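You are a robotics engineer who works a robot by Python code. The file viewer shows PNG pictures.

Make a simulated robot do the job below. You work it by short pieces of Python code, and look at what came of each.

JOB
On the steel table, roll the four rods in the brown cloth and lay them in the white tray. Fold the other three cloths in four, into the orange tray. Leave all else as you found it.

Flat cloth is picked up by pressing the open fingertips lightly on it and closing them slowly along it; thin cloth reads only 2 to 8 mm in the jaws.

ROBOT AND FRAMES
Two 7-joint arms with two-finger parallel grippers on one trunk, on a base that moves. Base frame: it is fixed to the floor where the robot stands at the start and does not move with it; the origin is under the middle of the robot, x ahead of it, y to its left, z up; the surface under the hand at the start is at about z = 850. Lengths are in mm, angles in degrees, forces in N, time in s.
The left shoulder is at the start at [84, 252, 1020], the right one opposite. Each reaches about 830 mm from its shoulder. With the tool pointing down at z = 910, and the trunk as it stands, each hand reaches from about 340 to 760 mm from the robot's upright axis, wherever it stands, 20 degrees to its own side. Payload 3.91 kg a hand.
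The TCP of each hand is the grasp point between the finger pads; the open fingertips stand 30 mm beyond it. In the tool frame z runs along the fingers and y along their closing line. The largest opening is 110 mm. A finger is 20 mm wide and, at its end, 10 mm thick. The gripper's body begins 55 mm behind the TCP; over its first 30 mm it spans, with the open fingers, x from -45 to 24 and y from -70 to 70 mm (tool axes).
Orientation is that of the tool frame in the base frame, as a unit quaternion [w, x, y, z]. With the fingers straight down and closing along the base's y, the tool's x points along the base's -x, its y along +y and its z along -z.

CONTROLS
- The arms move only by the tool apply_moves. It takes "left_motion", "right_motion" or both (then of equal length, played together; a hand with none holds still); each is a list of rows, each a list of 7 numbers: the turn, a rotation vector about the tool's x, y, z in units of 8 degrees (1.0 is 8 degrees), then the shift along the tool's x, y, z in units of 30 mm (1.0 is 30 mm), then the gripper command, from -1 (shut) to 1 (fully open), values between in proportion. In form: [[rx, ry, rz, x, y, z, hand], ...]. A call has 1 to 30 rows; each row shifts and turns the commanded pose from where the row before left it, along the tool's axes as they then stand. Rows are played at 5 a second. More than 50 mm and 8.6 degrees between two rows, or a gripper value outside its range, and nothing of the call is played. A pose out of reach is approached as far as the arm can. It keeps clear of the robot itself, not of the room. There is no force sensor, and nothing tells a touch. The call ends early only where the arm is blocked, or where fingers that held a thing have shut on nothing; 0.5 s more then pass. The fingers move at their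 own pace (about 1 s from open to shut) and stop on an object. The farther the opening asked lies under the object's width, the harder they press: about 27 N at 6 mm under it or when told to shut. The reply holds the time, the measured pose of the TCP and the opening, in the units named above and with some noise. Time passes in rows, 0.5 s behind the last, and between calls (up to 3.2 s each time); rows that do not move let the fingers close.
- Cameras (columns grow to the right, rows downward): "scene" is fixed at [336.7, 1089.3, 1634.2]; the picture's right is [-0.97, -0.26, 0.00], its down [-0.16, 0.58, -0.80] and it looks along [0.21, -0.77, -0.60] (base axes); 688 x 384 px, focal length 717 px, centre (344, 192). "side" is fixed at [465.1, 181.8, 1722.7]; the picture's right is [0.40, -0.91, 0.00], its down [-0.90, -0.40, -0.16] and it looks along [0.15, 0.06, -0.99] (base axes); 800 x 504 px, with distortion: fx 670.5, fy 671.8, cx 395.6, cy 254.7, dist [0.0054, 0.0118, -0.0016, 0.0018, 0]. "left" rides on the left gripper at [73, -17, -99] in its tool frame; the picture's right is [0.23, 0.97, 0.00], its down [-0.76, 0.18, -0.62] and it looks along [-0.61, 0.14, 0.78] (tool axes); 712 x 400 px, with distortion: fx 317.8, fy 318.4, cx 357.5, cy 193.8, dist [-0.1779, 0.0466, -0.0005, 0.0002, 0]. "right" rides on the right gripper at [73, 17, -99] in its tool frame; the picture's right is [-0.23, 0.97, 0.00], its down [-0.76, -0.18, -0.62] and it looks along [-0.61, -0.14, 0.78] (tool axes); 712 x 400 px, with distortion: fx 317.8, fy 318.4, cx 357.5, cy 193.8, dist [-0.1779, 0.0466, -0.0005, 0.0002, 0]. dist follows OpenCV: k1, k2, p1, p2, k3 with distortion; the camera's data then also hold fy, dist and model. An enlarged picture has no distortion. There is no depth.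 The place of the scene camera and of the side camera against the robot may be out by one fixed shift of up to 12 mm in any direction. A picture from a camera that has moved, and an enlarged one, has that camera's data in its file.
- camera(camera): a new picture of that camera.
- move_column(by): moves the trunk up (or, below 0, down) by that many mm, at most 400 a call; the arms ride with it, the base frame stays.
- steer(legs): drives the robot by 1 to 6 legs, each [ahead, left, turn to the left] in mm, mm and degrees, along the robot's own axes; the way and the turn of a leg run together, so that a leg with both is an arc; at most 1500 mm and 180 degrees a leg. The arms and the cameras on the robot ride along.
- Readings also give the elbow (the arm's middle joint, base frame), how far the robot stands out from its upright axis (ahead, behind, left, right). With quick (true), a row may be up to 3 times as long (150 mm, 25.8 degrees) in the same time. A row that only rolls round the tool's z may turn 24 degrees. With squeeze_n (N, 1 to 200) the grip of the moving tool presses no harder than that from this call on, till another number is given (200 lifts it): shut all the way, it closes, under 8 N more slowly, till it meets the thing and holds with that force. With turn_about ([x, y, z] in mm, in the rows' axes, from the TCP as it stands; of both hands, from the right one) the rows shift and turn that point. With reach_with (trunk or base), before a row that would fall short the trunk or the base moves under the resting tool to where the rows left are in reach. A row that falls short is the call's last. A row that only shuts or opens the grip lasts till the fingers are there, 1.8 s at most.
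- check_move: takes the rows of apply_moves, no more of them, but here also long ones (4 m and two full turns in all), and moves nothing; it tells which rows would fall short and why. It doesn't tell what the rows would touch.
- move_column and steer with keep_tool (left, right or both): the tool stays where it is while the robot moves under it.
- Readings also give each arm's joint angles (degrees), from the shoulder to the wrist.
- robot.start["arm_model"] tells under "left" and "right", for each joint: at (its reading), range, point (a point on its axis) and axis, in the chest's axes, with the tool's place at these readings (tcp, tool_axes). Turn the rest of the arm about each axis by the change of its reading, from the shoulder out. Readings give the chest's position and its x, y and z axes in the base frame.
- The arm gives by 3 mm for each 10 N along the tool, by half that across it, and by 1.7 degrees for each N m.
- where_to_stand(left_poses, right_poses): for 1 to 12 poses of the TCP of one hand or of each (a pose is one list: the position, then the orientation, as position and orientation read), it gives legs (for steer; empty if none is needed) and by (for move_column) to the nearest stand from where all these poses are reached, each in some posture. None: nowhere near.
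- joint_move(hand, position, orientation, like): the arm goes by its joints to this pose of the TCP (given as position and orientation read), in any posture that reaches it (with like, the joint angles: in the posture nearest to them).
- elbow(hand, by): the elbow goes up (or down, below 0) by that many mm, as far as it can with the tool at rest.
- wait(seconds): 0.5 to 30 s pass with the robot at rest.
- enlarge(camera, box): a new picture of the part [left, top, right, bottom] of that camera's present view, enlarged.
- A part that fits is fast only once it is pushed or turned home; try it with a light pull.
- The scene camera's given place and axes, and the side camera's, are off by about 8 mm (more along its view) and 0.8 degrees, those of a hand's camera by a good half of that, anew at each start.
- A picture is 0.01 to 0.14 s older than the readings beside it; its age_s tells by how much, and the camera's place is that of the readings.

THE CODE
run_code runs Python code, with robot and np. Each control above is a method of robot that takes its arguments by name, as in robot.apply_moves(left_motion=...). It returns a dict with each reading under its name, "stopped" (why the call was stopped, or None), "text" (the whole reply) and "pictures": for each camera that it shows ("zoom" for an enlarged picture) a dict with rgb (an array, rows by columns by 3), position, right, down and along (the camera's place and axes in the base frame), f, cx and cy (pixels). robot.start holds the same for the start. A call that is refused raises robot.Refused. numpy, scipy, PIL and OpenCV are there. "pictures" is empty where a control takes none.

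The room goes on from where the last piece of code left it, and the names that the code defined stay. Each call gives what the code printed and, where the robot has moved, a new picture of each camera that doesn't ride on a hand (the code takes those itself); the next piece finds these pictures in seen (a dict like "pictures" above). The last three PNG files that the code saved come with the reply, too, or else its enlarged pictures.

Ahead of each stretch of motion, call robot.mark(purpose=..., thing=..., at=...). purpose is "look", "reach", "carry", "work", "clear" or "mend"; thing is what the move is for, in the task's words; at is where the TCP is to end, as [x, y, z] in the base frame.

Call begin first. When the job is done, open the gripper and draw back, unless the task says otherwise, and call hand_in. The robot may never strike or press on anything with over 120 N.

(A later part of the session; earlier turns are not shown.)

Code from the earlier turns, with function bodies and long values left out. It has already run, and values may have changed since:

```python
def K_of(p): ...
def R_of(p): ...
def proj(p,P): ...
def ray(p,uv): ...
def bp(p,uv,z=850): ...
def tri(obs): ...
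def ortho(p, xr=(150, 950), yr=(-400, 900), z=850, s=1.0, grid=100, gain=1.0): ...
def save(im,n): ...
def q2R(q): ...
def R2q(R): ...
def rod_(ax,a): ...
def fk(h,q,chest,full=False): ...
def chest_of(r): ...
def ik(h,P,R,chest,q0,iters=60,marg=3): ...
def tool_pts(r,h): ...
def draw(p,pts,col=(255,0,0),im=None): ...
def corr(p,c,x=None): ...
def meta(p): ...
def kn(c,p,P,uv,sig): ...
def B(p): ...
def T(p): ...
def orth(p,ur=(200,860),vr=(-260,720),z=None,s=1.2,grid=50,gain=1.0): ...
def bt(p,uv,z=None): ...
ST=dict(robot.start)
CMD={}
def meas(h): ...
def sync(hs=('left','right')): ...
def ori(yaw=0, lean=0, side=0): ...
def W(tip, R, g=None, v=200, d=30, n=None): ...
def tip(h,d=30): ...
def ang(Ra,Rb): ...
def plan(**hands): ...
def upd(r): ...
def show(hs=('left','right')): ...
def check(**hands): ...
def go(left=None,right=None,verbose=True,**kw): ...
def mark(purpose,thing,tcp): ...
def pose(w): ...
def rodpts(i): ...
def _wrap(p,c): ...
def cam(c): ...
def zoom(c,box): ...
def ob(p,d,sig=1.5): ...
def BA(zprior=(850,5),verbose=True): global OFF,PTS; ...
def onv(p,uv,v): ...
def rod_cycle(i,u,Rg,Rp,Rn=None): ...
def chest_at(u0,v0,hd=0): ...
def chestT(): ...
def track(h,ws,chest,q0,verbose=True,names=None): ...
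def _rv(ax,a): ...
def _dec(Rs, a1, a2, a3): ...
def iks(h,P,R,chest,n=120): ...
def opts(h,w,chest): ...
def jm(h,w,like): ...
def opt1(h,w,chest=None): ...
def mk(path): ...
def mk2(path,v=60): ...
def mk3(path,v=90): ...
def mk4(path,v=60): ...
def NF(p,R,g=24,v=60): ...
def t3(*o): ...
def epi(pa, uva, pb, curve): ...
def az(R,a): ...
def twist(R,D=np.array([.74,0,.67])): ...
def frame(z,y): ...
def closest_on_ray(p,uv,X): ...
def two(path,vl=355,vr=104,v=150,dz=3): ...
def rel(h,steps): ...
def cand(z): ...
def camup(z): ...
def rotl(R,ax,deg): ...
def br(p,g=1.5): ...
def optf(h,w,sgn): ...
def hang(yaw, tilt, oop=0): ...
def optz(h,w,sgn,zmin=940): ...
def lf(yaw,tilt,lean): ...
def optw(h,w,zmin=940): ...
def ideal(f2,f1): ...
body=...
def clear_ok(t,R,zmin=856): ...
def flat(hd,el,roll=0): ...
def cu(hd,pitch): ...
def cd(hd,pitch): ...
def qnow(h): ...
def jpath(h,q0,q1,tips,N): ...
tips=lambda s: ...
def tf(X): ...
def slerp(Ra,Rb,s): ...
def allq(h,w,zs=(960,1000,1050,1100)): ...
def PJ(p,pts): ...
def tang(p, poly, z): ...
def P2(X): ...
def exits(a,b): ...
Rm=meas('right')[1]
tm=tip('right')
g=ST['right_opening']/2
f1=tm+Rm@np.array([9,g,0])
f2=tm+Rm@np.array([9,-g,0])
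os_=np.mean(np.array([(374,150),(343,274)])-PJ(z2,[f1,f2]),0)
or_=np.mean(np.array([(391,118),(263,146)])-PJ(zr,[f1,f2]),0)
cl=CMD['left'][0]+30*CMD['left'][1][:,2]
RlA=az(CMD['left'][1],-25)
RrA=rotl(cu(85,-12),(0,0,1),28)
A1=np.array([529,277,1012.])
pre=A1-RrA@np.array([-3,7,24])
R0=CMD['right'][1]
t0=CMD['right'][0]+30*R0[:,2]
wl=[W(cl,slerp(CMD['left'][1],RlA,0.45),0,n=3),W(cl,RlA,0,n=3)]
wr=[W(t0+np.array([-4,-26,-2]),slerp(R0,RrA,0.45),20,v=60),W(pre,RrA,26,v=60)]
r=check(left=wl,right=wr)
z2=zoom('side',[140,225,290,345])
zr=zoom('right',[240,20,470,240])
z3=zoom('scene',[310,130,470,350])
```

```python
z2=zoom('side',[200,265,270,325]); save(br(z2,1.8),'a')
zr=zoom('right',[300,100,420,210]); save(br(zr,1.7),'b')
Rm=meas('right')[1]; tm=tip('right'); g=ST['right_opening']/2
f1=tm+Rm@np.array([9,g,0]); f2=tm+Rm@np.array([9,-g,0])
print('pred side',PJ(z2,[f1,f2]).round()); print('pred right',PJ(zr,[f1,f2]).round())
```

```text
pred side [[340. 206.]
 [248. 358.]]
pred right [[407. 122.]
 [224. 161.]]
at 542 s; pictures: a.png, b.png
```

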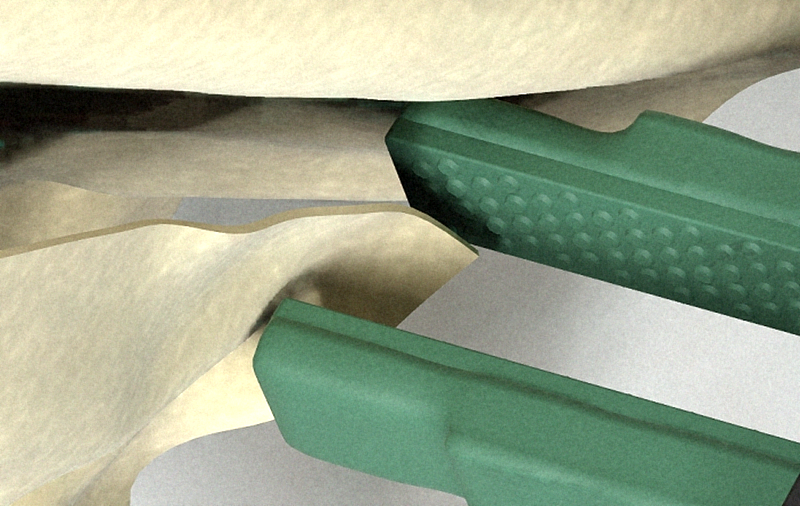

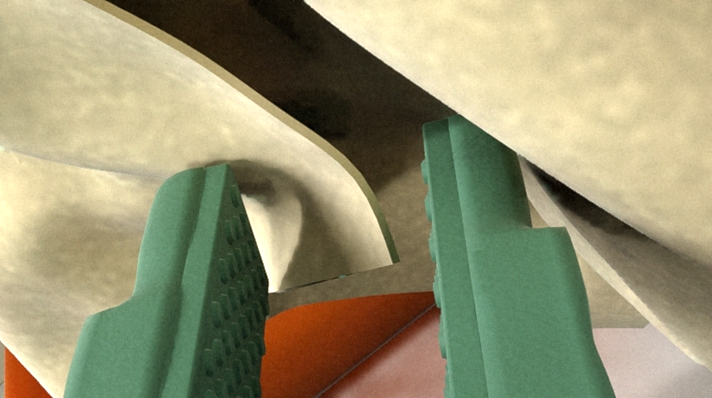

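```python
os_=np.mean(np.array([(386,139),(284,298)])-PJ(z2,[f1,f2]),0); or_=np.mean(np.array([(423,124),(226,164)])-PJ(zr,[f1,f2]),0); print(os_,or_)
X=t3((zr,np.array((396,262))-or_),(z2,np.array((478,256))-os_)); print('A',tf(X))
Ea=np.array([(0,252),(160,222),(235,229),(290,212),(400,206),(440,225),(478,256)])-os_
for uv in [(380,215),(355,172),(300,125),(240,82)]:
    X=epi(zr,np.array(uv)-or_,z2,Ea); print('  Ea',tf(X))
Eb=np.array([(478,256),(440,288),(397,328),(340,380)])-os_
for uv in [(350,274),(300,286),(275,293)]:
    X=epi(zr,np.array(uv)-or_,z2,Eb); print('  Eb',tf(X))
```

```text
[ 41.15 -63.36] [8.98 2.72]
[ 525.8  241.4 1019.9] [0.3 0.3]
A [ -2.    6.5 -13.4]
[ 528.1  245.3 1024.2] 0.0
  Ea [  3.4   5.8 -10.3]
[ 529.1  248.7 1029.1] 0.0
  Ea [ 8.6  3.9 -7.9]
[ 527.8  253.3 1036.3] 0.0
  Ea [14.8 -1.4 -5.1]
[ 523.6  264.  1040.2] 0.0
  Ea [17.7 -8.7  4.2]
[ 518.8  246.8 1018.9] 0.0
  Eb [-5.5 -0.  -8.5]
[ 510.3  253.3 1017.5] 0.0
  Eb [-9.8 -8.  -2.6]
[ 507.   254.9 1018.4] 0.5
  Eb [-10.4 -11.5  -1.5]
at 542 s; pictures: none, as the robot has not moved
```

```python
R=CMD['right'][1]; t0=CMD['right'][0]+30*R[:,2]
w=[W(t0+R@np.array([1,-4,6]),R,None,v=30,n=2),W(t0+R@np.array([1,-10,7]),R,0,n=4),W(t0+R@np.array([1,-10,7]),R,0,n=1)]
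mark('mend','beige cloth',w[-1]); go(right=w)
z2=zoom('side',[190,265,270,335]); save(br(z2,1.8),'a')
zr=zoom('right',[290,90,430,220]); save(br(zr,1.6),'b')
```

```text
7 rows, t 544.0
right tip [ 514.8  264.5 1025.4] err [ 0.1  0.5 -1.3] 0.1 open 2.0 q [115  32 -68  97 122 -37 171] elb [ 332. -195.  981.]
at 544 s; pictures: scene, side, a.png, b.png
```

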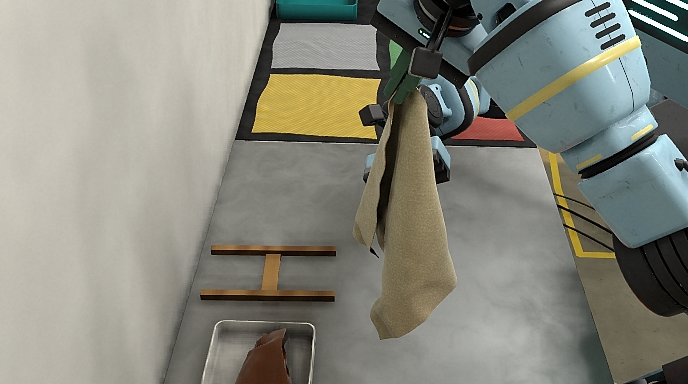

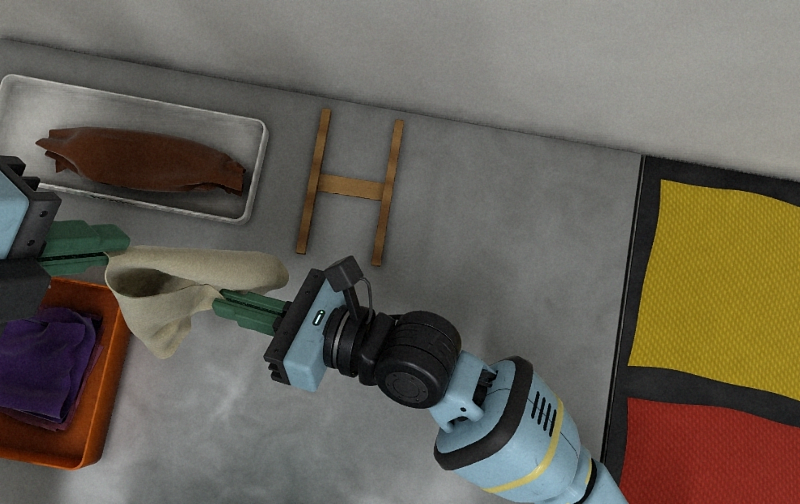

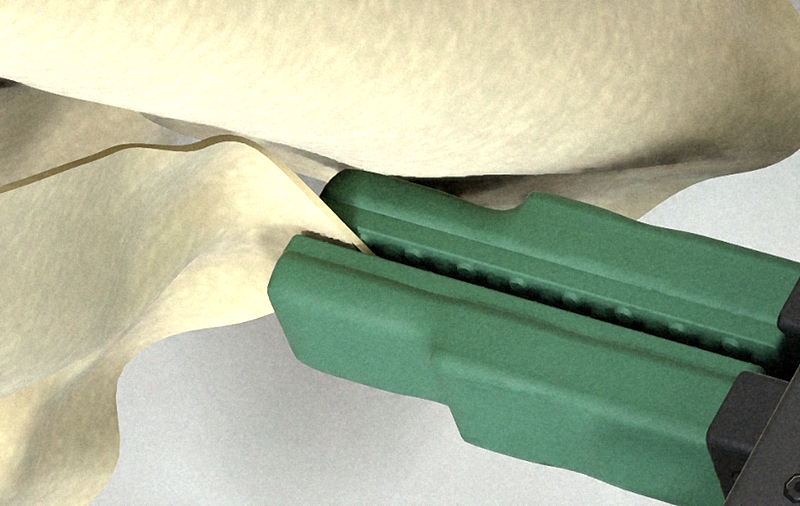

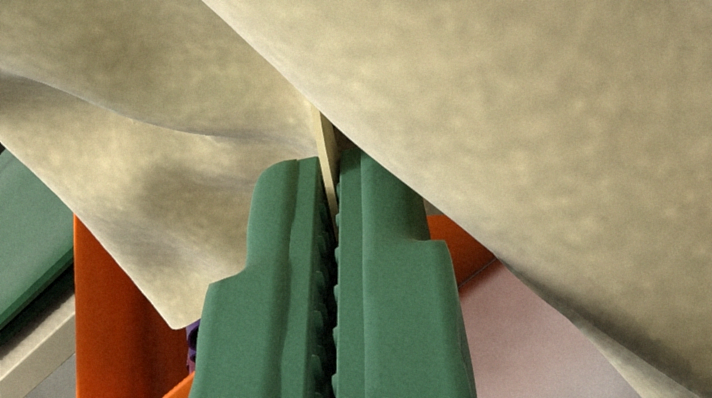

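```python
def exits(a,b):
    pa=a['p']+8*a['R'][:,2]-10*a['R'][:,0]; pb=b['p']+21*b['R'][:,2]+10*b['R'][:,0]; return float(np.linalg.norm(pa-pb).round(1))
print('now',exits(dict(p=CMD['left'][0],R=CMD['left'][1]),dict(p=CMD['right'][0],R=CMD['right'][1])))
wl=[W((545,305,1226),az(lf(-90,-12,25),-14),0,v=110),W((556,332,1200),az(lf(-90,-8,27),-5),0,v=110),W((568,350,1150),lf(-90,-5,26),0,v=110)]
wr=[W((525,205,1052),rotl(cu(86,-28),(0,0,1),10),0,v=140),W((548,132,1118),lf(-90,42,10),0,v=140),W((568,102,1168),lf(-90,30,20),0,v=140)]
for a,b in zip(wl,wr): print(exits(a,b),optz('left',a,1),optz('right',b,-1))
o=plan(left=wl,right=wr)
print([exits(dict(p=o['left']['p'][i],R=o['left']['R'][i]),dict(p=o['right']['p'][i],R=o['right']['R'][i])) for i in range(len(o['left']['p']))])
r=check(left=wl,right=wr)
```

```text
now 218.8
208.6 (11, array([159,  16, -70,  55, -79, 104, 122]), array([ 303.,  528., 1213.])) (24, array([140,  37, -89,  90, 140, -49, 147]), array([ 313., -217., 1094.]))
212.5 (12, array([157,  21, -72,  65, -86, 103, 132]), array([ 305.,  553., 1199.])) (30, array([139,  30, -66,  74, 116, -85, 140]), array([ 327., -185., 1108.]))
236.1 (14, array([156,  24, -79,  73, -86, 100, 139]), array([ 306.,  574., 1186.])) (21, array([149,  27, -69,  66, 107, -92, 134]), array([ 317., -165., 1157.]))
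[217.6, 213.7, 210.4, 208.6, 207.0, 206.0, 206.4, 208.6, 212.5, 217.3, 227.9, 236.1]
12 rows: every row is in reach
at 544 s; pictures: scene, side
```

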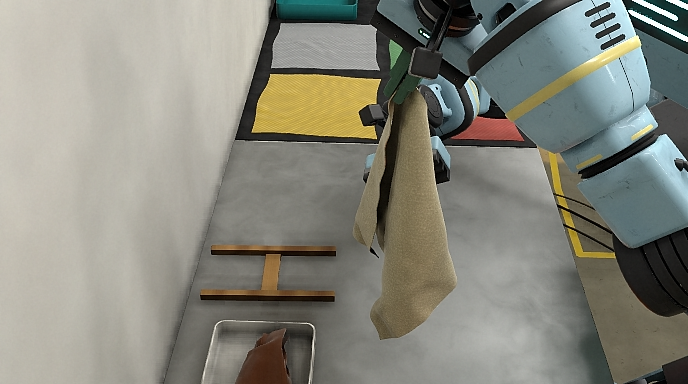

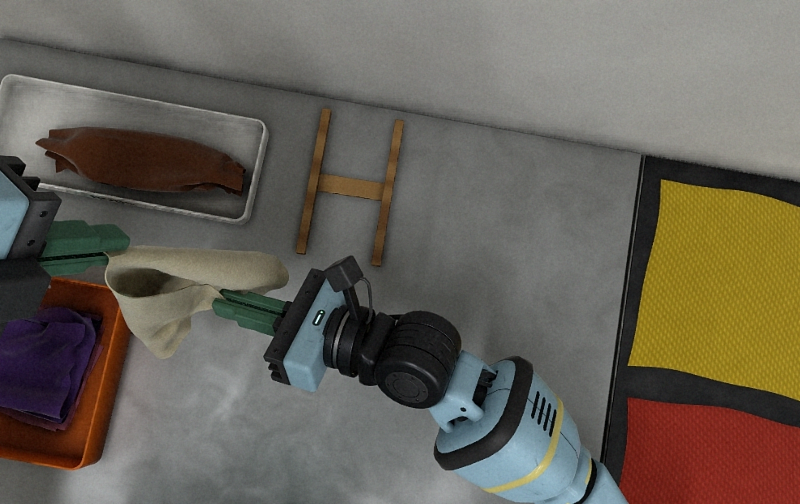

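```python
wl[-1]=W((570,350,1138),lf(-90,-5,22),0,v=110); wr[-1]=W((570,102,1156),lf(-90,30,16),0,v=140)
print(exits(wl[-1],wr[-1]),optz('left',wl[-1],1),optz('right',wr[-1],-1))
r=check(left=wl,right=wr)
if 'short' not in r['text']:
    mark('work','beige cloth',wr[-1]); go(left=wl,right=wr)
```

```text
236.0 (14, array([156,  23, -82,  69, -82, 100, 138]), array([ 307.,  567., 1188.])) (21, array([148,  25, -69,  63, 108, -94, 134]), array([ 321., -158., 1154.]))
12 rows: every row is in reach
12 rows, t 547.2
left tip [ 569.4  350.2 1138.4] err [-0.7  0.1  0.4] 0.3 open 2.0 q [158  24 -86  70 -80  98 138] elb [ 302.  569. 1197.]
right tip [ 569.7  102.4 1155.4] err [-0.4  0.5 -0.6] 0.3 open 2.0 q [149  26 -71  64 110 -93 134] elb [ 318. -162. 1158.]
at 547 s; pictures: scene, side
```

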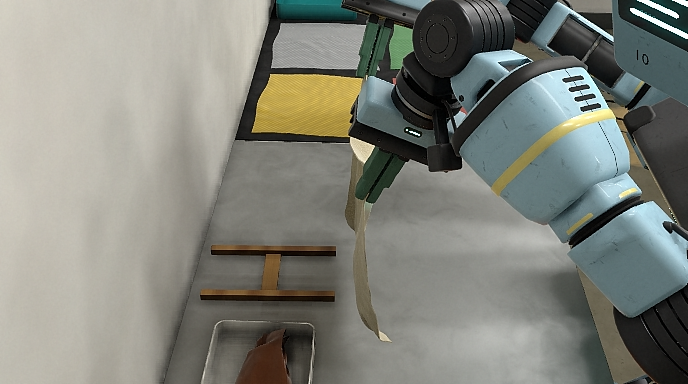

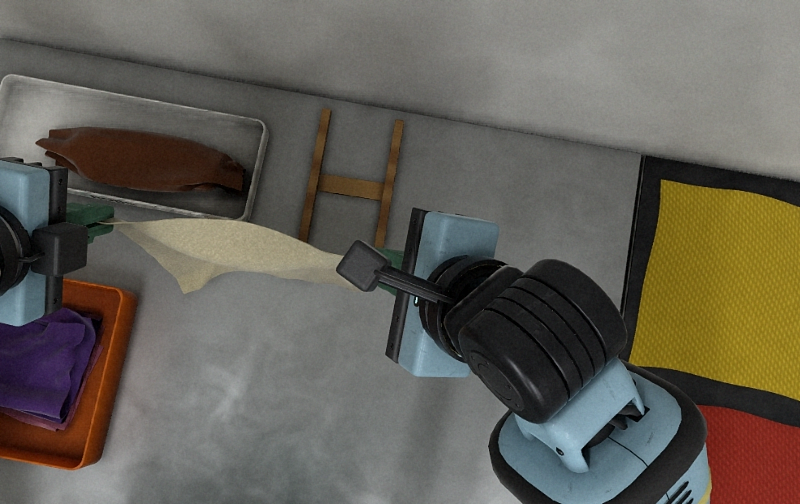

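```python
pl=cam('left'); pr=cam('right'); save(br(pl,1.2),'a'); save(br(pr,1.2),'b')
z3=zoom('scene',[300,60,440,350]); save(br(z3,1.3),'c')
```

```text
at 550 s; pictures: a.png, b.png, c.png
```

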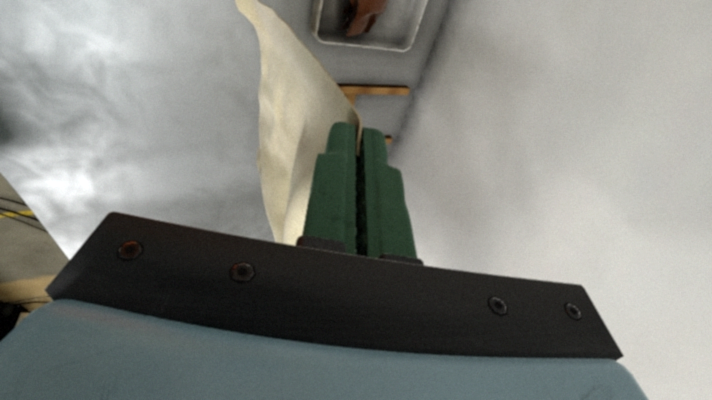

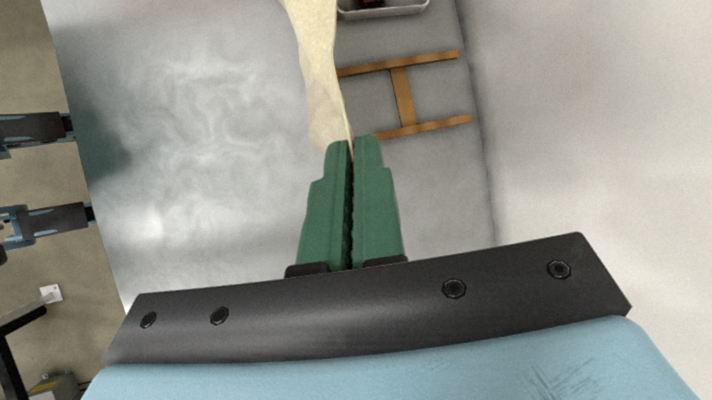

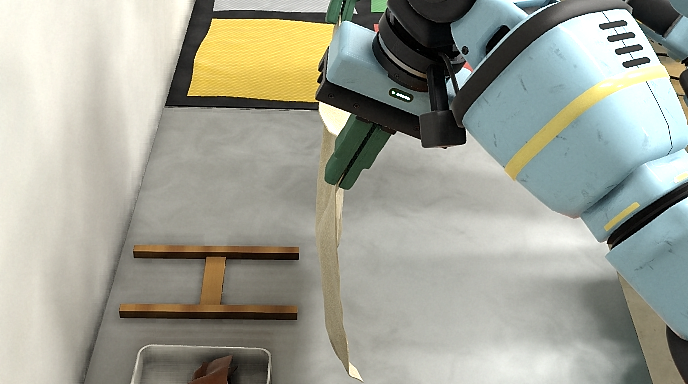

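```python
z2=zoom('side',[100,200,400,320]); save(br(z2,1.5),'a')
z3=zoom('scene',[330,190,410,355]); save(br(z3,1.5),'b')
zl=zoom('left',[210,0,380,250]); save(br(zl,1.1),'c')
```

```text
at 550 s; pictures: a.png, b.png, c.png
```

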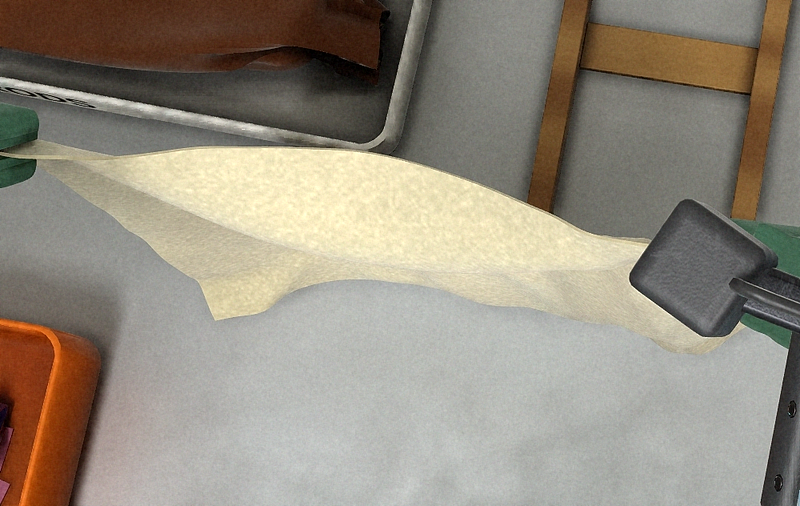

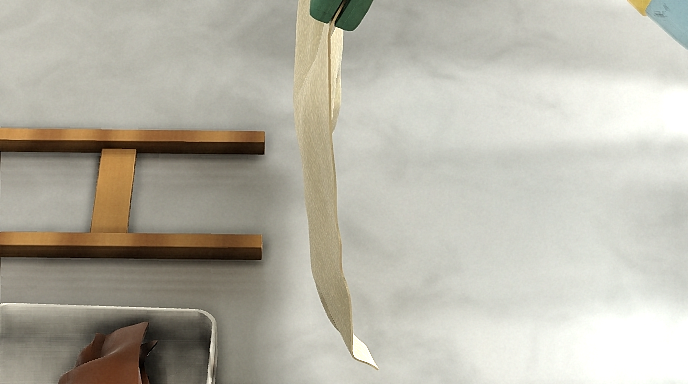

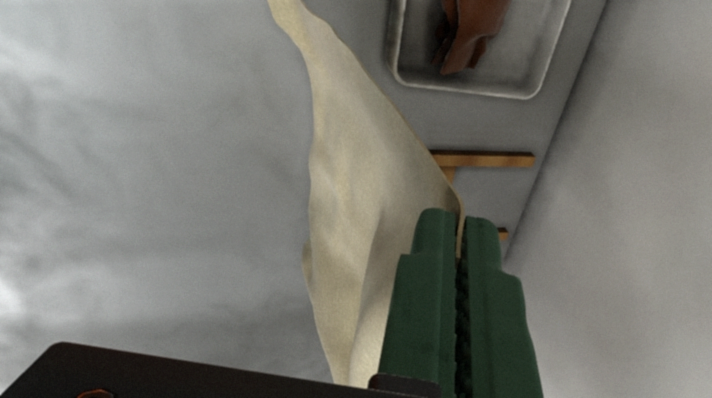

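```python
t3((z2,(216,320)),(z3,(377,369)))
t3((z2,(200,282)),(z3,(354,357)))
bot=[(216,320),(265,312),(300,288),(350,280),(420,286),(480,303),(560,313),(640,335),(690,352),(740,335)]
for uv in [(288,35),(305,60),(314,120),(310,175),(308,235)]: epi(zl,uv,z2,bot)
print(bt(z2,(690,352),885),bt(z2,(350,147),1150),bt(z2,(350,280),885))
```

```text
[538.8 349.5 890.7] [0.8 0.8]
[553.  355.3 907. ] [1.5 1.5]
[615.2 166.  309. ] 0.0
[584.6 262.9 723.5] 0.0
[561.2 293.4 930.8] 0.0
[577.1 187.9 816.5] 0.0
[574.5 123.9 827.9] 0.0
[[564.9  128.64 885.  ]] [[ 588.95  231.77 1150.  ]] [[569.73 293.28 885.  ]]
at 550 s; pictures: none, as the robot has not moved
```

```python
path=[(542,1110,19,0,30),(497,1094,15,2,29),(450,1075,10,6,28),(390,1023,2,12,26),(328,962,-6,17,25)]
wl=[W((u,351,z),lf(-90-dy,-5,ln),0,v=150) for u,z,ln,dy,tr in path]
wr=[W((u,101-(0.06*dy),z+17),lf(-90+dy,tr,ln-4),0,v=150) for u,z,ln,dy,tr in path]
for a,b in zip(wl,wr): print(exits(a,b),optz('left',a,1),optz('right',b,-1))
r=check(left=wl,right=wr)
```

```text
238.0 (15, array([155,  28, -85,  79, -78,  99, 143]), array([ 301.,  590., 1183.])) (24, array([146,  32, -72,  77, 111, -90, 140]), array([ 311., -192., 1141.]))
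237.8 (14, array([156,  31, -84,  88, -73, 100, 148]), array([ 292.,  610., 1180.])) (24, array([145,  35, -71,  86, 114, -91, 146]), array([ 304., -210., 1134.]))
237.9 (14, array([156,  34, -84,  96, -68, 101, 150]), array([ 286.,  626., 1175.])) (23, array([147,  39, -74,  93, 121, -91, 148]), array([ 293., -227., 1135.]))
238.0 (16, array([154,  39, -86, 109, -60,  98, 152]), array([ 279.,  647., 1160.])) (24, array([146,  43, -79, 105, 129, -88, 148]), array([ 282., -247., 1123.]))
238.4 (18, array([150,  42, -89, 121, -56,  92, 154]), array([ 277.,  665., 1138.])) (25, array([145,  47, -88, 117, 134, -81, 147]), array([ 268., -267., 1111.]))
12 rows: every row is in reach
at 550 s; pictures: scene, side
```

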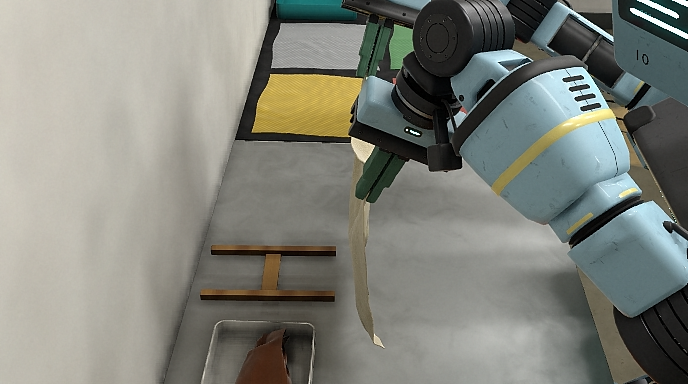

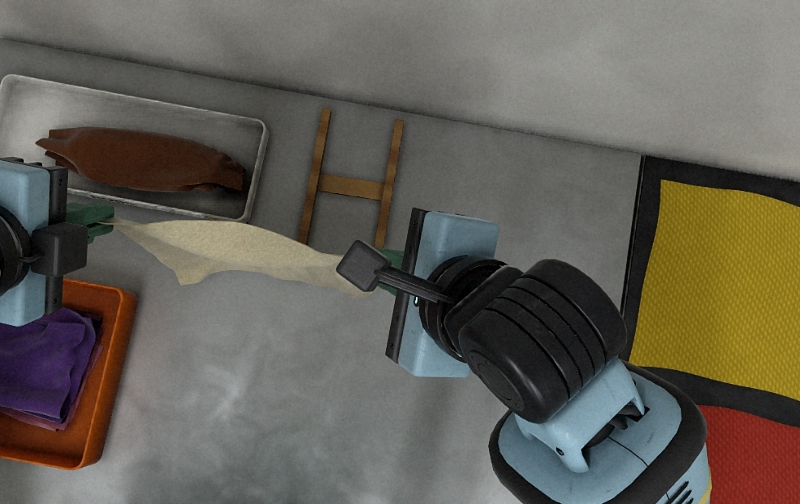

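```python
mark('work','beige cloth',wl[-1]); go(left=wl[:3],right=wr[:3])
z3=zoom('scene',[350,200,510,380]); save(br(z3,1.4),'a')
pl=cam('left'); pr=cam('right'); save(br(pl,1.2),'b'); save(br(pr,1.2),'c')
```

```text
6 rows, t 551.6
left tip [ 449.5  351.1 1075.9] err [-0.5  0.   0.9] 0.2 open 2.0 q [156  34 -84  96 -67 101 150] elb [ 284.  624. 1176.]
right tip [ 449.8  101.  1090.9] err [-0.2  0.4 -1.1] 0.3 open 2.0 q [144  38 -70  93 120 -93 149] elb [ 299. -224. 1124.]
at 552 s; pictures: scene, side, a.png, b.png, c.png
```

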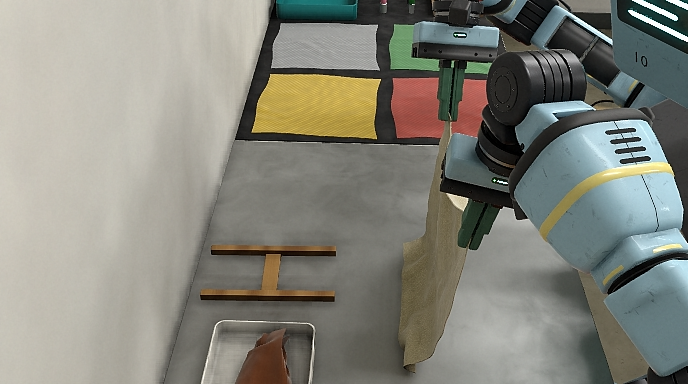

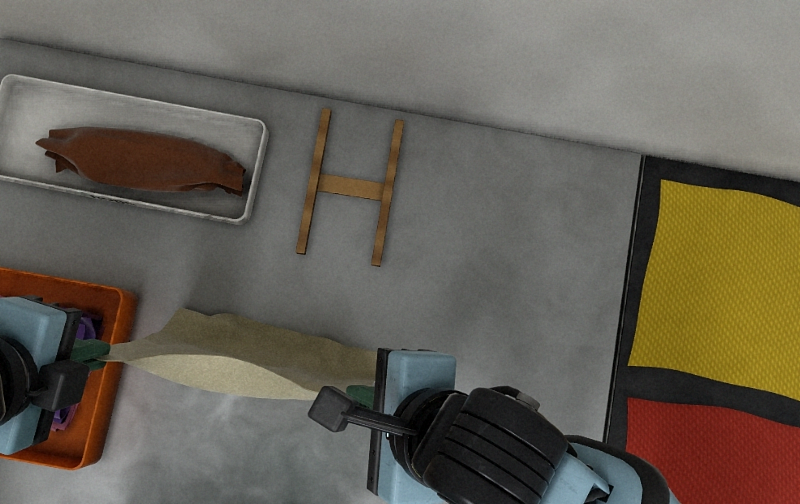

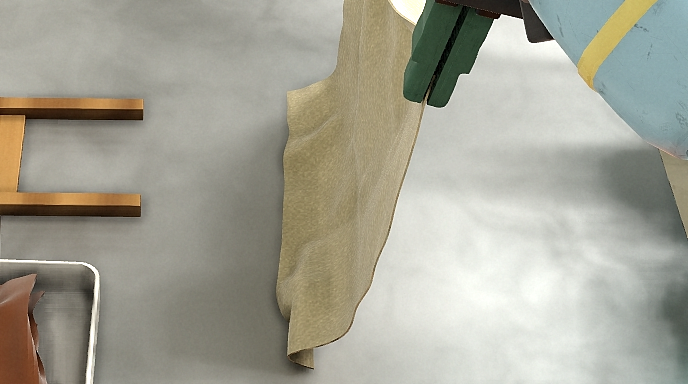

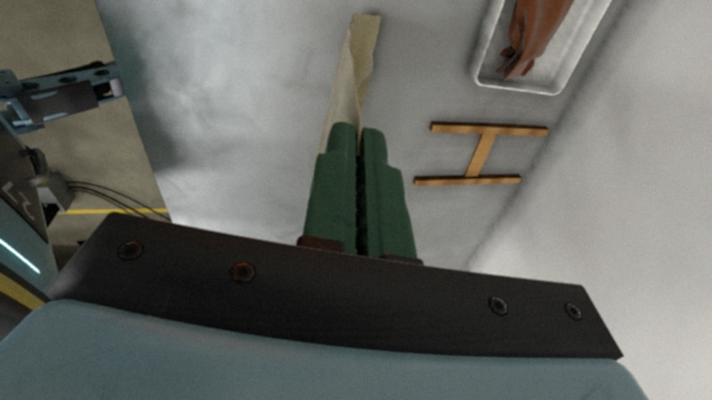

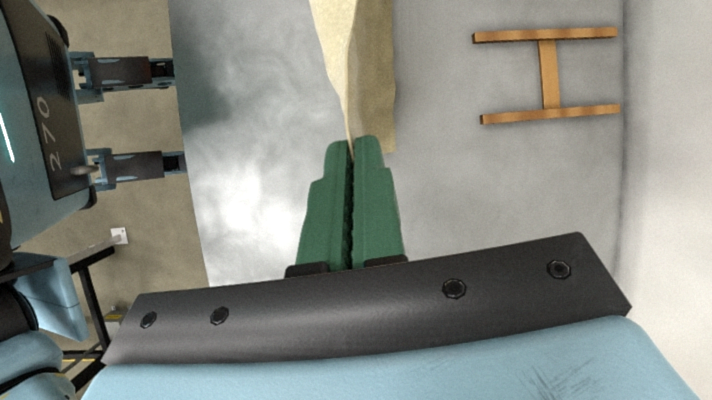

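```python
z3=zoom('scene',[385,330,445,384]); save(br(z3,1.5),'a')
z2=zoom('side',[150,285,260,355]); save(br(z2,1.7),'b')
zl=zoom('left',[325,0,405,80]); save(br(zl,1.4),'c')
```

```text
at 552 s; pictures: a.png, b.png, c.png
```

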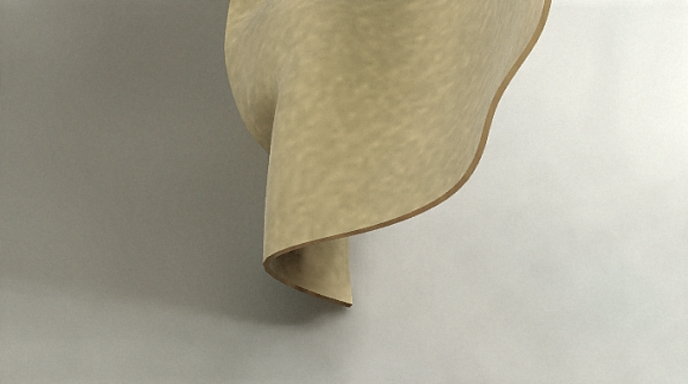

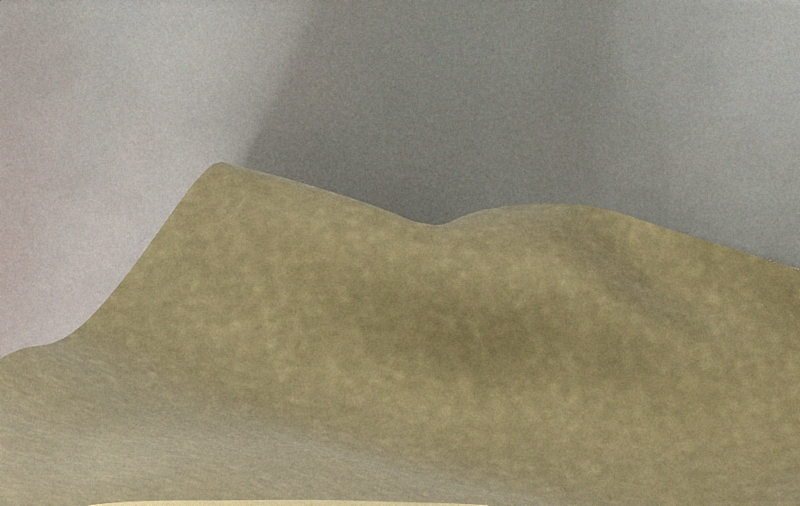

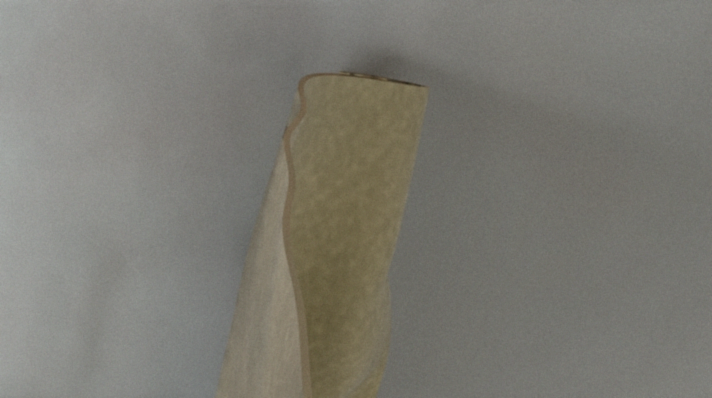

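```python
wl1=[W((418,351,1090),lf(-90-9,-5,7),0,v=120)]; wr1=[W((418,100.8,1090),lf(-90+9,27,3),0,v=120)]
print(exits(wl1[0],wr1[0]),optz('left',wl1[0],1),optz('right',wr1[0],-1))
r=check(left=wl1,right=wr1)
if 'short' not in r['text']: go(left=wl1,right=wr1)
z3=zoom('scene',[390,310,480,384]); save(br(z3,1.5),'a')
z2=zoom('side',[130,290,400,420]); save(br(z2,1.7),'b')
```

```text
237.7 (11, array([159,  35, -84,  98, -61, 103, 150]), array([ 275.,  628., 1188.])) (22, array([147,  39, -73,  97, 125, -93, 149]), array([ 289., -230., 1134.]))
2 rows: every row is in reach
2 rows, t 553.3
left tip [ 418.1  351.2 1091.2] err [0.  0.1 1.2] 0.3 open 2.0 q [158  34 -82  97 -62 105 150] elb [ 279.  627. 1183.]
right tip [ 417.7  101.2 1088.7] err [-0.5  0.5 -1.2] 0.5 open 2.0 q [144  39 -69  97 123 -95 151] elb [ 296. -227. 1124.]
at 554 s; pictures: scene, side, a.png, b.png
```

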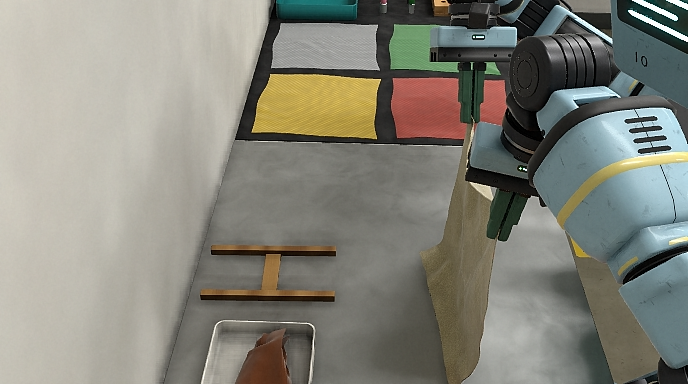

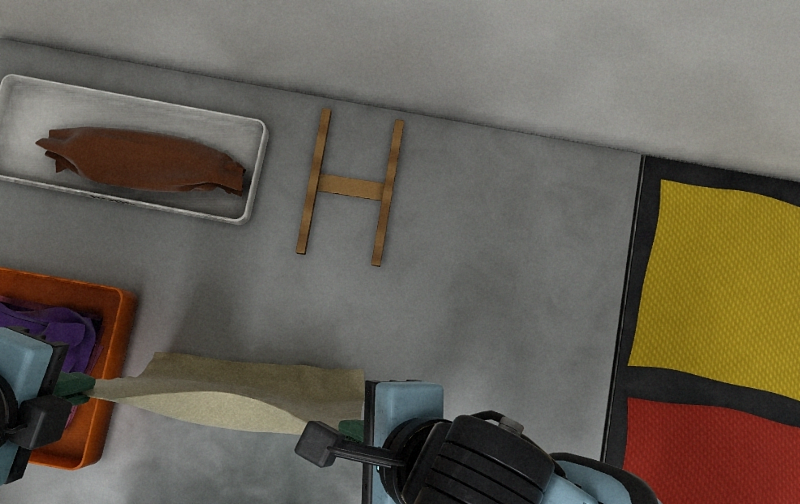

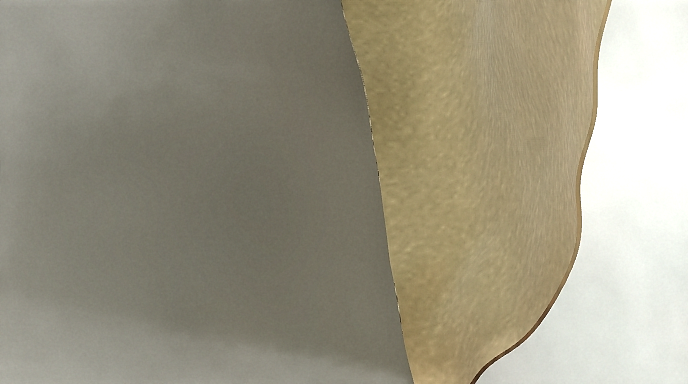

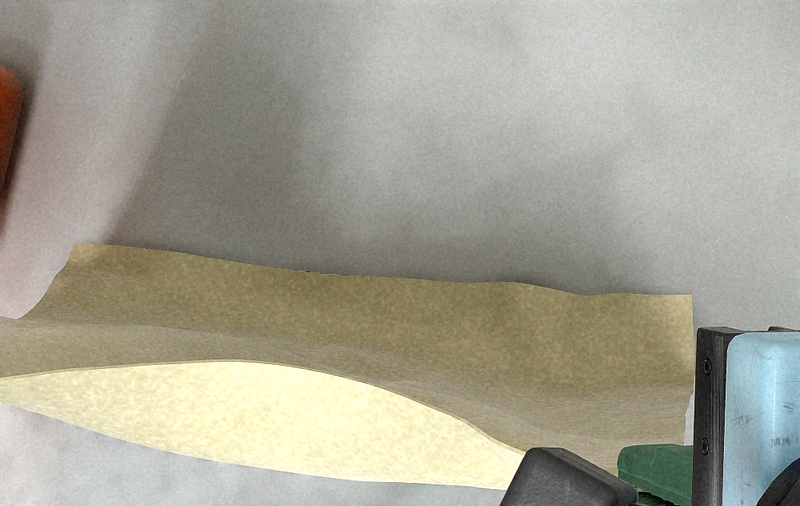

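```python
print(bt(z2,(73,244),849),bt(z2,(380,277),848),bt(z2,(692,295),848))
path=[(385,1045,2,13,26,8),(350,1000,-3,16,25,13),(318,958,-8,19,25,15)]
wl=[W((u,351,z),lf(-90-dy,-5,ln),0,v=130) for u,z,ln,dy,tr,dz in path]
wr=[W((u+2,101-(0.06*dy),z+dz),lf(-90+dy,tr,ln-4),0,v=130) for u,z,ln,dy,tr,dz in path]
for a,b in zip(wl,wr): print(exits(a,b),optz('left',a,1),optz('right',b,-1))
r=check(left=wl,right=wr)
if 'short' not in r['text']:
    mark('work','beige cloth',wl[-1]); go(left=wl,right=wr)
    pl=cam('left'); pr=cam('right'); save(br(pl,1.2),'a'); save(br(pr,1.2),'b')
    z2=zoom('side',[120,330,400,500]); save(br(z2,1.6),'c')
```

```text
[[451.56 377.35 849.  ]] [[461.52 242.92 848.  ]] [[478.17 107.91 848.  ]]
238.1 (14, array([155,  38, -83, 106, -59, 101, 152]), array([ 280.,  643., 1163.])) (23, array([147,  42, -78, 103, 130, -90, 148]), array([ 282., -243., 1127.]))
238.2 (18, array([152,  41, -86, 115, -56,  97, 153]), array([ 277.,  656., 1148.])) (23, array([144,  45, -80, 111, 133, -87, 149]), array([ 279., -255., 1111.]))
238.6 (20, array([150,  43, -89, 122, -54,  92, 152]), array([ 277.,  665., 1135.])) (25, array([145,  47, -88, 117, 136, -81, 145]), array([ 270., -266., 1107.]))
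8 rows: every row is in reach
8 rows, t 556.3
left tip [318.  351.1 959. ] err [0.1 0.1 1. ] 0.3 open 2.0 q [146  42 -85 122 -56  94 154] elb [ 283.  665. 1122.]
right tip [320.8  99.5 971.4] err [ 0.8 -0.4 -1.6] 0.1 open 2.0 q [132  46 -73 118 130 -88 152] elb [ 287. -261. 1062.]
at 557 s; pictures: scene, side, a.png, b.png, c.png
```

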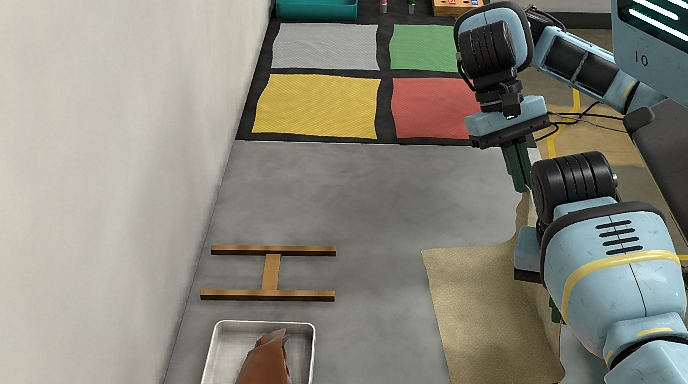

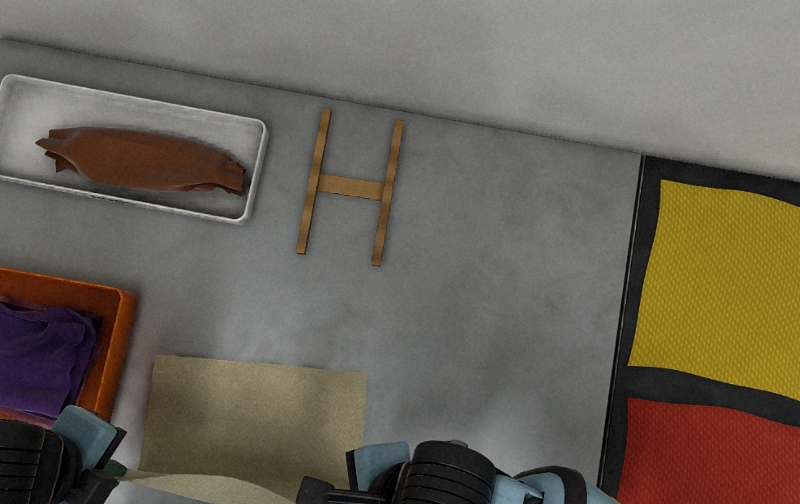

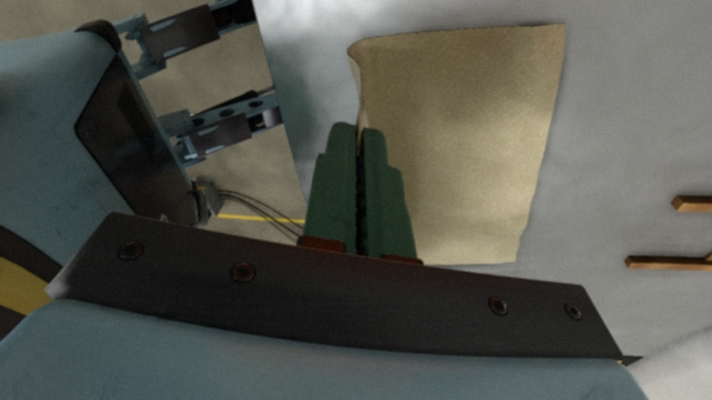

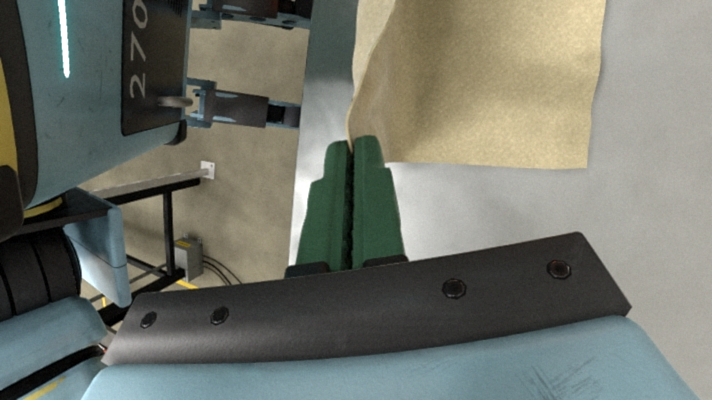

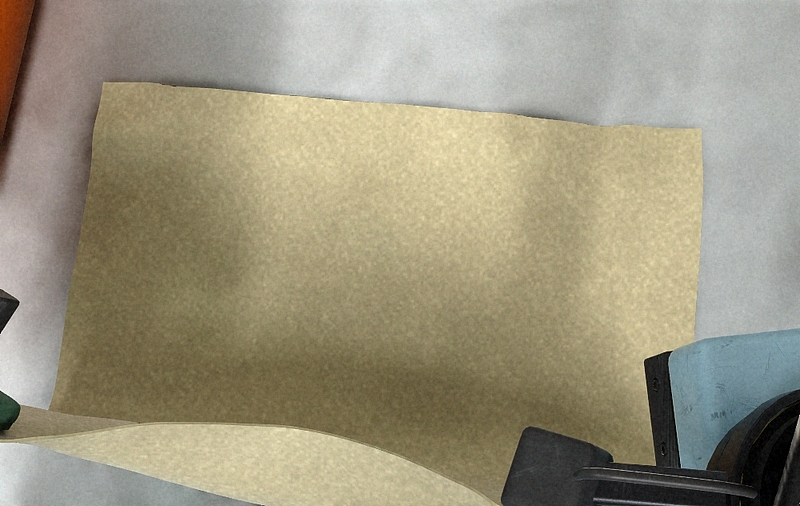

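```python
Dp=bt(z2,(103,82),848)[0]; Bp=bt(z2,(702,129),848)[0]
print('side',Dp.round(1),Bp.round(1),np.linalg.norm(Dp-Bp).round(1),bt(z2,(55,400),849).round(1),bt(z2,(695,340),848).round(1))
zl=zoom('left',[490,0,600,70]); zr=zoom('right',[540,130,630,190])
save(br(zl,1.2),'a'); save(br(zr,1.2),'b')
print('left cam',bt(pl,(565,24),848).round(1),bt(pl,(516,262),848).round(1))
print('right cam',bt(pr,(588,168),848).round(1))
pc=cam('scene'); print('scene',bt(pc,(421,250),848).round(1))
```

```text
side [448.1 374.9 848. ] [475.9 104.7 848. ] 271.7 [[309.6 363.  849. ]] [[384.9  90.6 848. ]]
left cam [[443. 376. 848.]] [[470.5 113.4 848. ]]
right cam [[471.5 104.1 848. ]]
scene [[473.8 104.9 848. ]]
at 557 s; pictures: a.png, b.png
```

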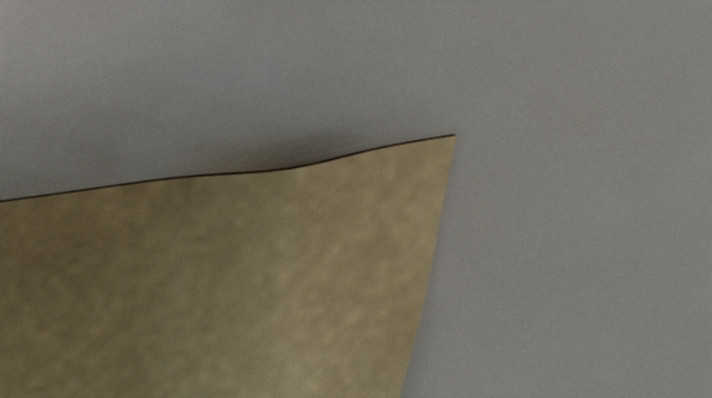

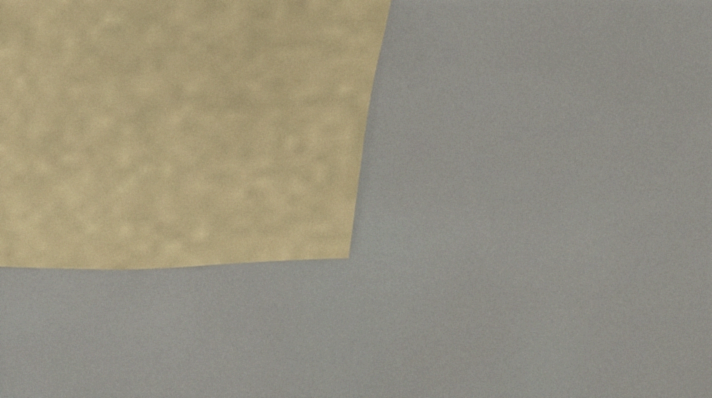

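```python
Dp=np.array([444,376,0.]); Bp=np.array([472,104,0.]); th=np.degrees(np.arctan2(Bp[0]-Dp[0],Dp[1]-Bp[1])); print(th)
eu=np.array([np.cos(np.radians(th)),np.sin(np.radians(th)),0]); ev=np.array([-eu[1],eu[0],0]); ez=np.array([0,0,1.])
keys=[(-108,950,-15,-112,962,12,-10.5,12),(-80,936,-21,-80,945,6,-9,13),(-48,906,-30,-44,913,2,-7.5,14),(-28,874,-38,-22,880,0,-7,14.5),(-22,860,-38,-15,866,0,-7,14.5)]
wl=[];wr=[]
for sl,zl_,ln,sr,zr_,dy,vl_,vr_ in keys:
    sp=110 if zl_>900 else 60
    wl.append(W(Dp+sl*eu+vl_*ev+zl_*ez,az(lf(-90-dy-(th if dy>5 else 0),-5,ln),th),0,v=sp)); wr.append(W(Bp+sr*eu+vr_*ev+zr_*ez,az(lf(-90+dy-(th if dy>5 else 0),25,ln),th),0,v=sp))
for a,b in zip(wl,wr): 
    ta=a['p']+30*a['R'][:,2]; tb=b['p']+30*b['R'][:,2]
    print(exits(a,b),ta.round(),tb.round(),clear_ok(ta,a['R']),clear_ok(tb,b['R']),optz('left',a,1),optz('right',b,-1))
r=check(left=wl,right=wr)
print((ta+body@a['R'].T).round())
```

```text
5.877392606643136
238.1 [338. 354. 950.] [359. 104. 962.] True True (19, array([148,  42, -93, 115, -52,  93, 153]), array([ 283.,  664., 1126.])) (24, array([146,  44, -94, 110, 135, -81, 147]), array([ 282., -250., 1115.]))
238.3 [365. 359. 936.] [391. 109. 945.] True True (21, array([148,  40, -99, 107, -49,  93, 151]), array([ 292.,  653., 1125.])) (24, array([146,  40, -99, 101, 138, -82, 148]), array([ 298., -231., 1115.]))
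238.7 [397. 364. 906.] [427. 113. 913.] True True (22, array([ 148,   35, -111,   95,  -42,   93,  149]), array([ 307.,  629., 1127.])) (24, array([136,  33, -96,  86, 138, -91, 143]), array([ 330., -196., 1074.]))
238.6 [417. 366. 874.] [449. 116. 880.] False True (22, array([ 148,   28, -123,   84,  -33,   93,  140]), array([ 325.,  595., 1129.])) (20, array([ 133,   27, -102,   74,  143,  -95,  139]), array([ 347., -164., 1062.]))
238.6 [423. 367. 860.] [456. 117. 866.] False True (22, array([ 146,   27, -122,   83,  -35,   93,  139]), array([ 330.,  593., 1118.])) (20, array([ 132,   25, -102,   72,  142,  -95,  137]), array([ 350., -158., 1053.]))
13 rows: every row is in reach
[[426. 329. 973.]
 [444. 334. 996.]
 [536. 341. 887.]
 [554. 345. 910.]
 [415. 397. 968.]
 [433. 402. 992.]
 [525. 409. 882.]
 [543. 413. 906.]
 [475. 440. 996.]
 [451. 434. 965.]
 [506. 444. 971.]
 [482. 438. 940.]
 [469. 480. 993.]
 [445. 474. 962.]
 [500. 483. 969.]
 [476. 477. 937.]]
at 557 s; pictures: scene, side
```

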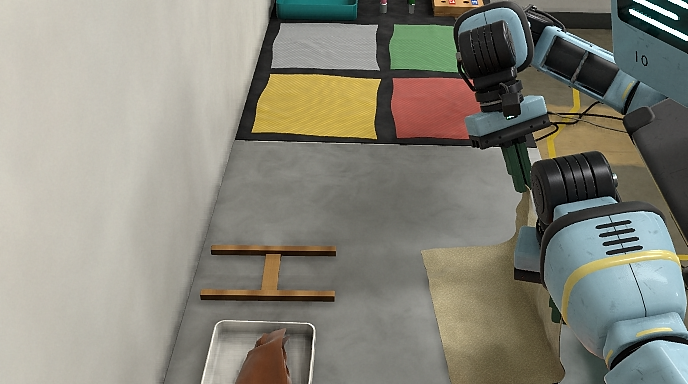

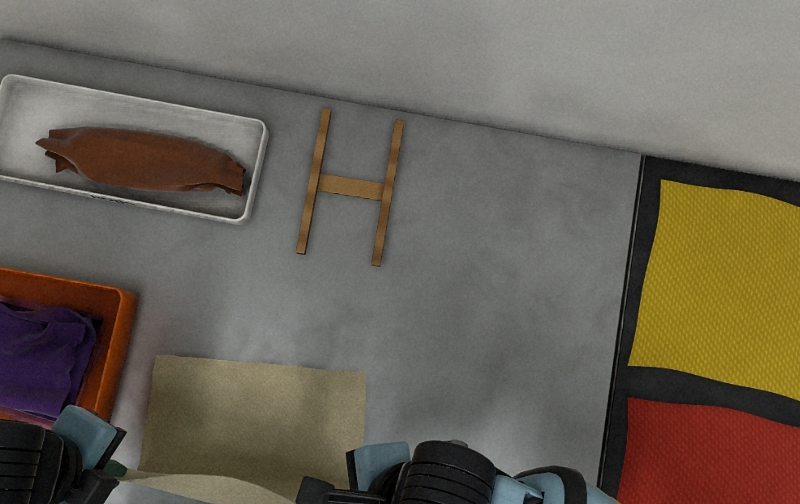

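```python
keys=[(-108,950,-15,-112,962,12,-10.5,12,-4),(-80,936,-21,-80,945,6,-8.5,13,-2),(-48,906,-30,-44,913,2,-6,14,0),(-28,874,-38,-22,880,0,-5,14.5,1),(-22,860,-38,-15,866,0,-5,14.5,1)]
wl=[];wr=[]
for sl,zl_,ln,sr,zr_,dy,vl_,vr_,tl in keys:
    sp=110 if zl_>900 else 60
    wl.append(W(Dp+sl*eu+vl_*ev+zl_*ez,lf(-90-dy,tl,ln),0,v=sp)); wr.append(W(Bp+sr*eu+vr_*ev+zr_*ez,az(lf(-90+dy-(th if dy>5 else 0),25,ln),th),0,v=sp))
for a,b in zip(wl,wr): 
    ta=a['p']+30*a['R'][:,2]; tb=b['p']+30*b['R'][:,2]
    print(exits(a,b),ta.round(),tb.round(),clear_ok(ta,a['R']),clear_ok(tb,b['R']),optz('left',a,1)[0],optz('right',b,-1)[0])
print((ta+body@a['R'].T).round()[6], (tb+body@b['R'].T)[:,2].min())
r=check(left=wl,right=wr)
if 'short' not in r['text']:
    mark('work','beige cloth',wl[-1]); go(left=wl,right=wr)
    pl=cam('left'); pr=cam('right'); save(br(pl,1.3),'a'); save(br(pr,1.3),'b')
    z2=zoom('side',[100,320,420,504]); save(br(z2,1.6),'c')
```

```text
237.1 [338. 354. 950.] [359. 104. 962.] True True 18 24
236.8 [365. 359. 936.] [391. 109. 945.] True True 19 24
237.1 [397. 365. 906.] [427. 113. 913.] True True 19 24
237.0 [417. 368. 874.] [449. 116. 880.] True True 18 20
237.0 [423. 369. 860.] [456. 117. 866.] True True 19 20
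[530. 391. 884.] 868.6227726480058
13 rows: every row is in reach
13 rows, t 559.7
left tip [422.8 370.2 861.3] err [0.1 1.2 1.4] 0.5 open 2.0 q [ 139   25 -110   80  -46  104  141] elb [ 344.  581. 1087.]
right tip [456.9 116.1 865.1] err [ 1.1 -0.8 -0.7] 0.6 open 2.0 q [ 121   26  -84   72  129 -102  144] elb [ 350. -161. 1006.]
at 560 s; pictures: scene, side, a.png, b.png, c.png
```

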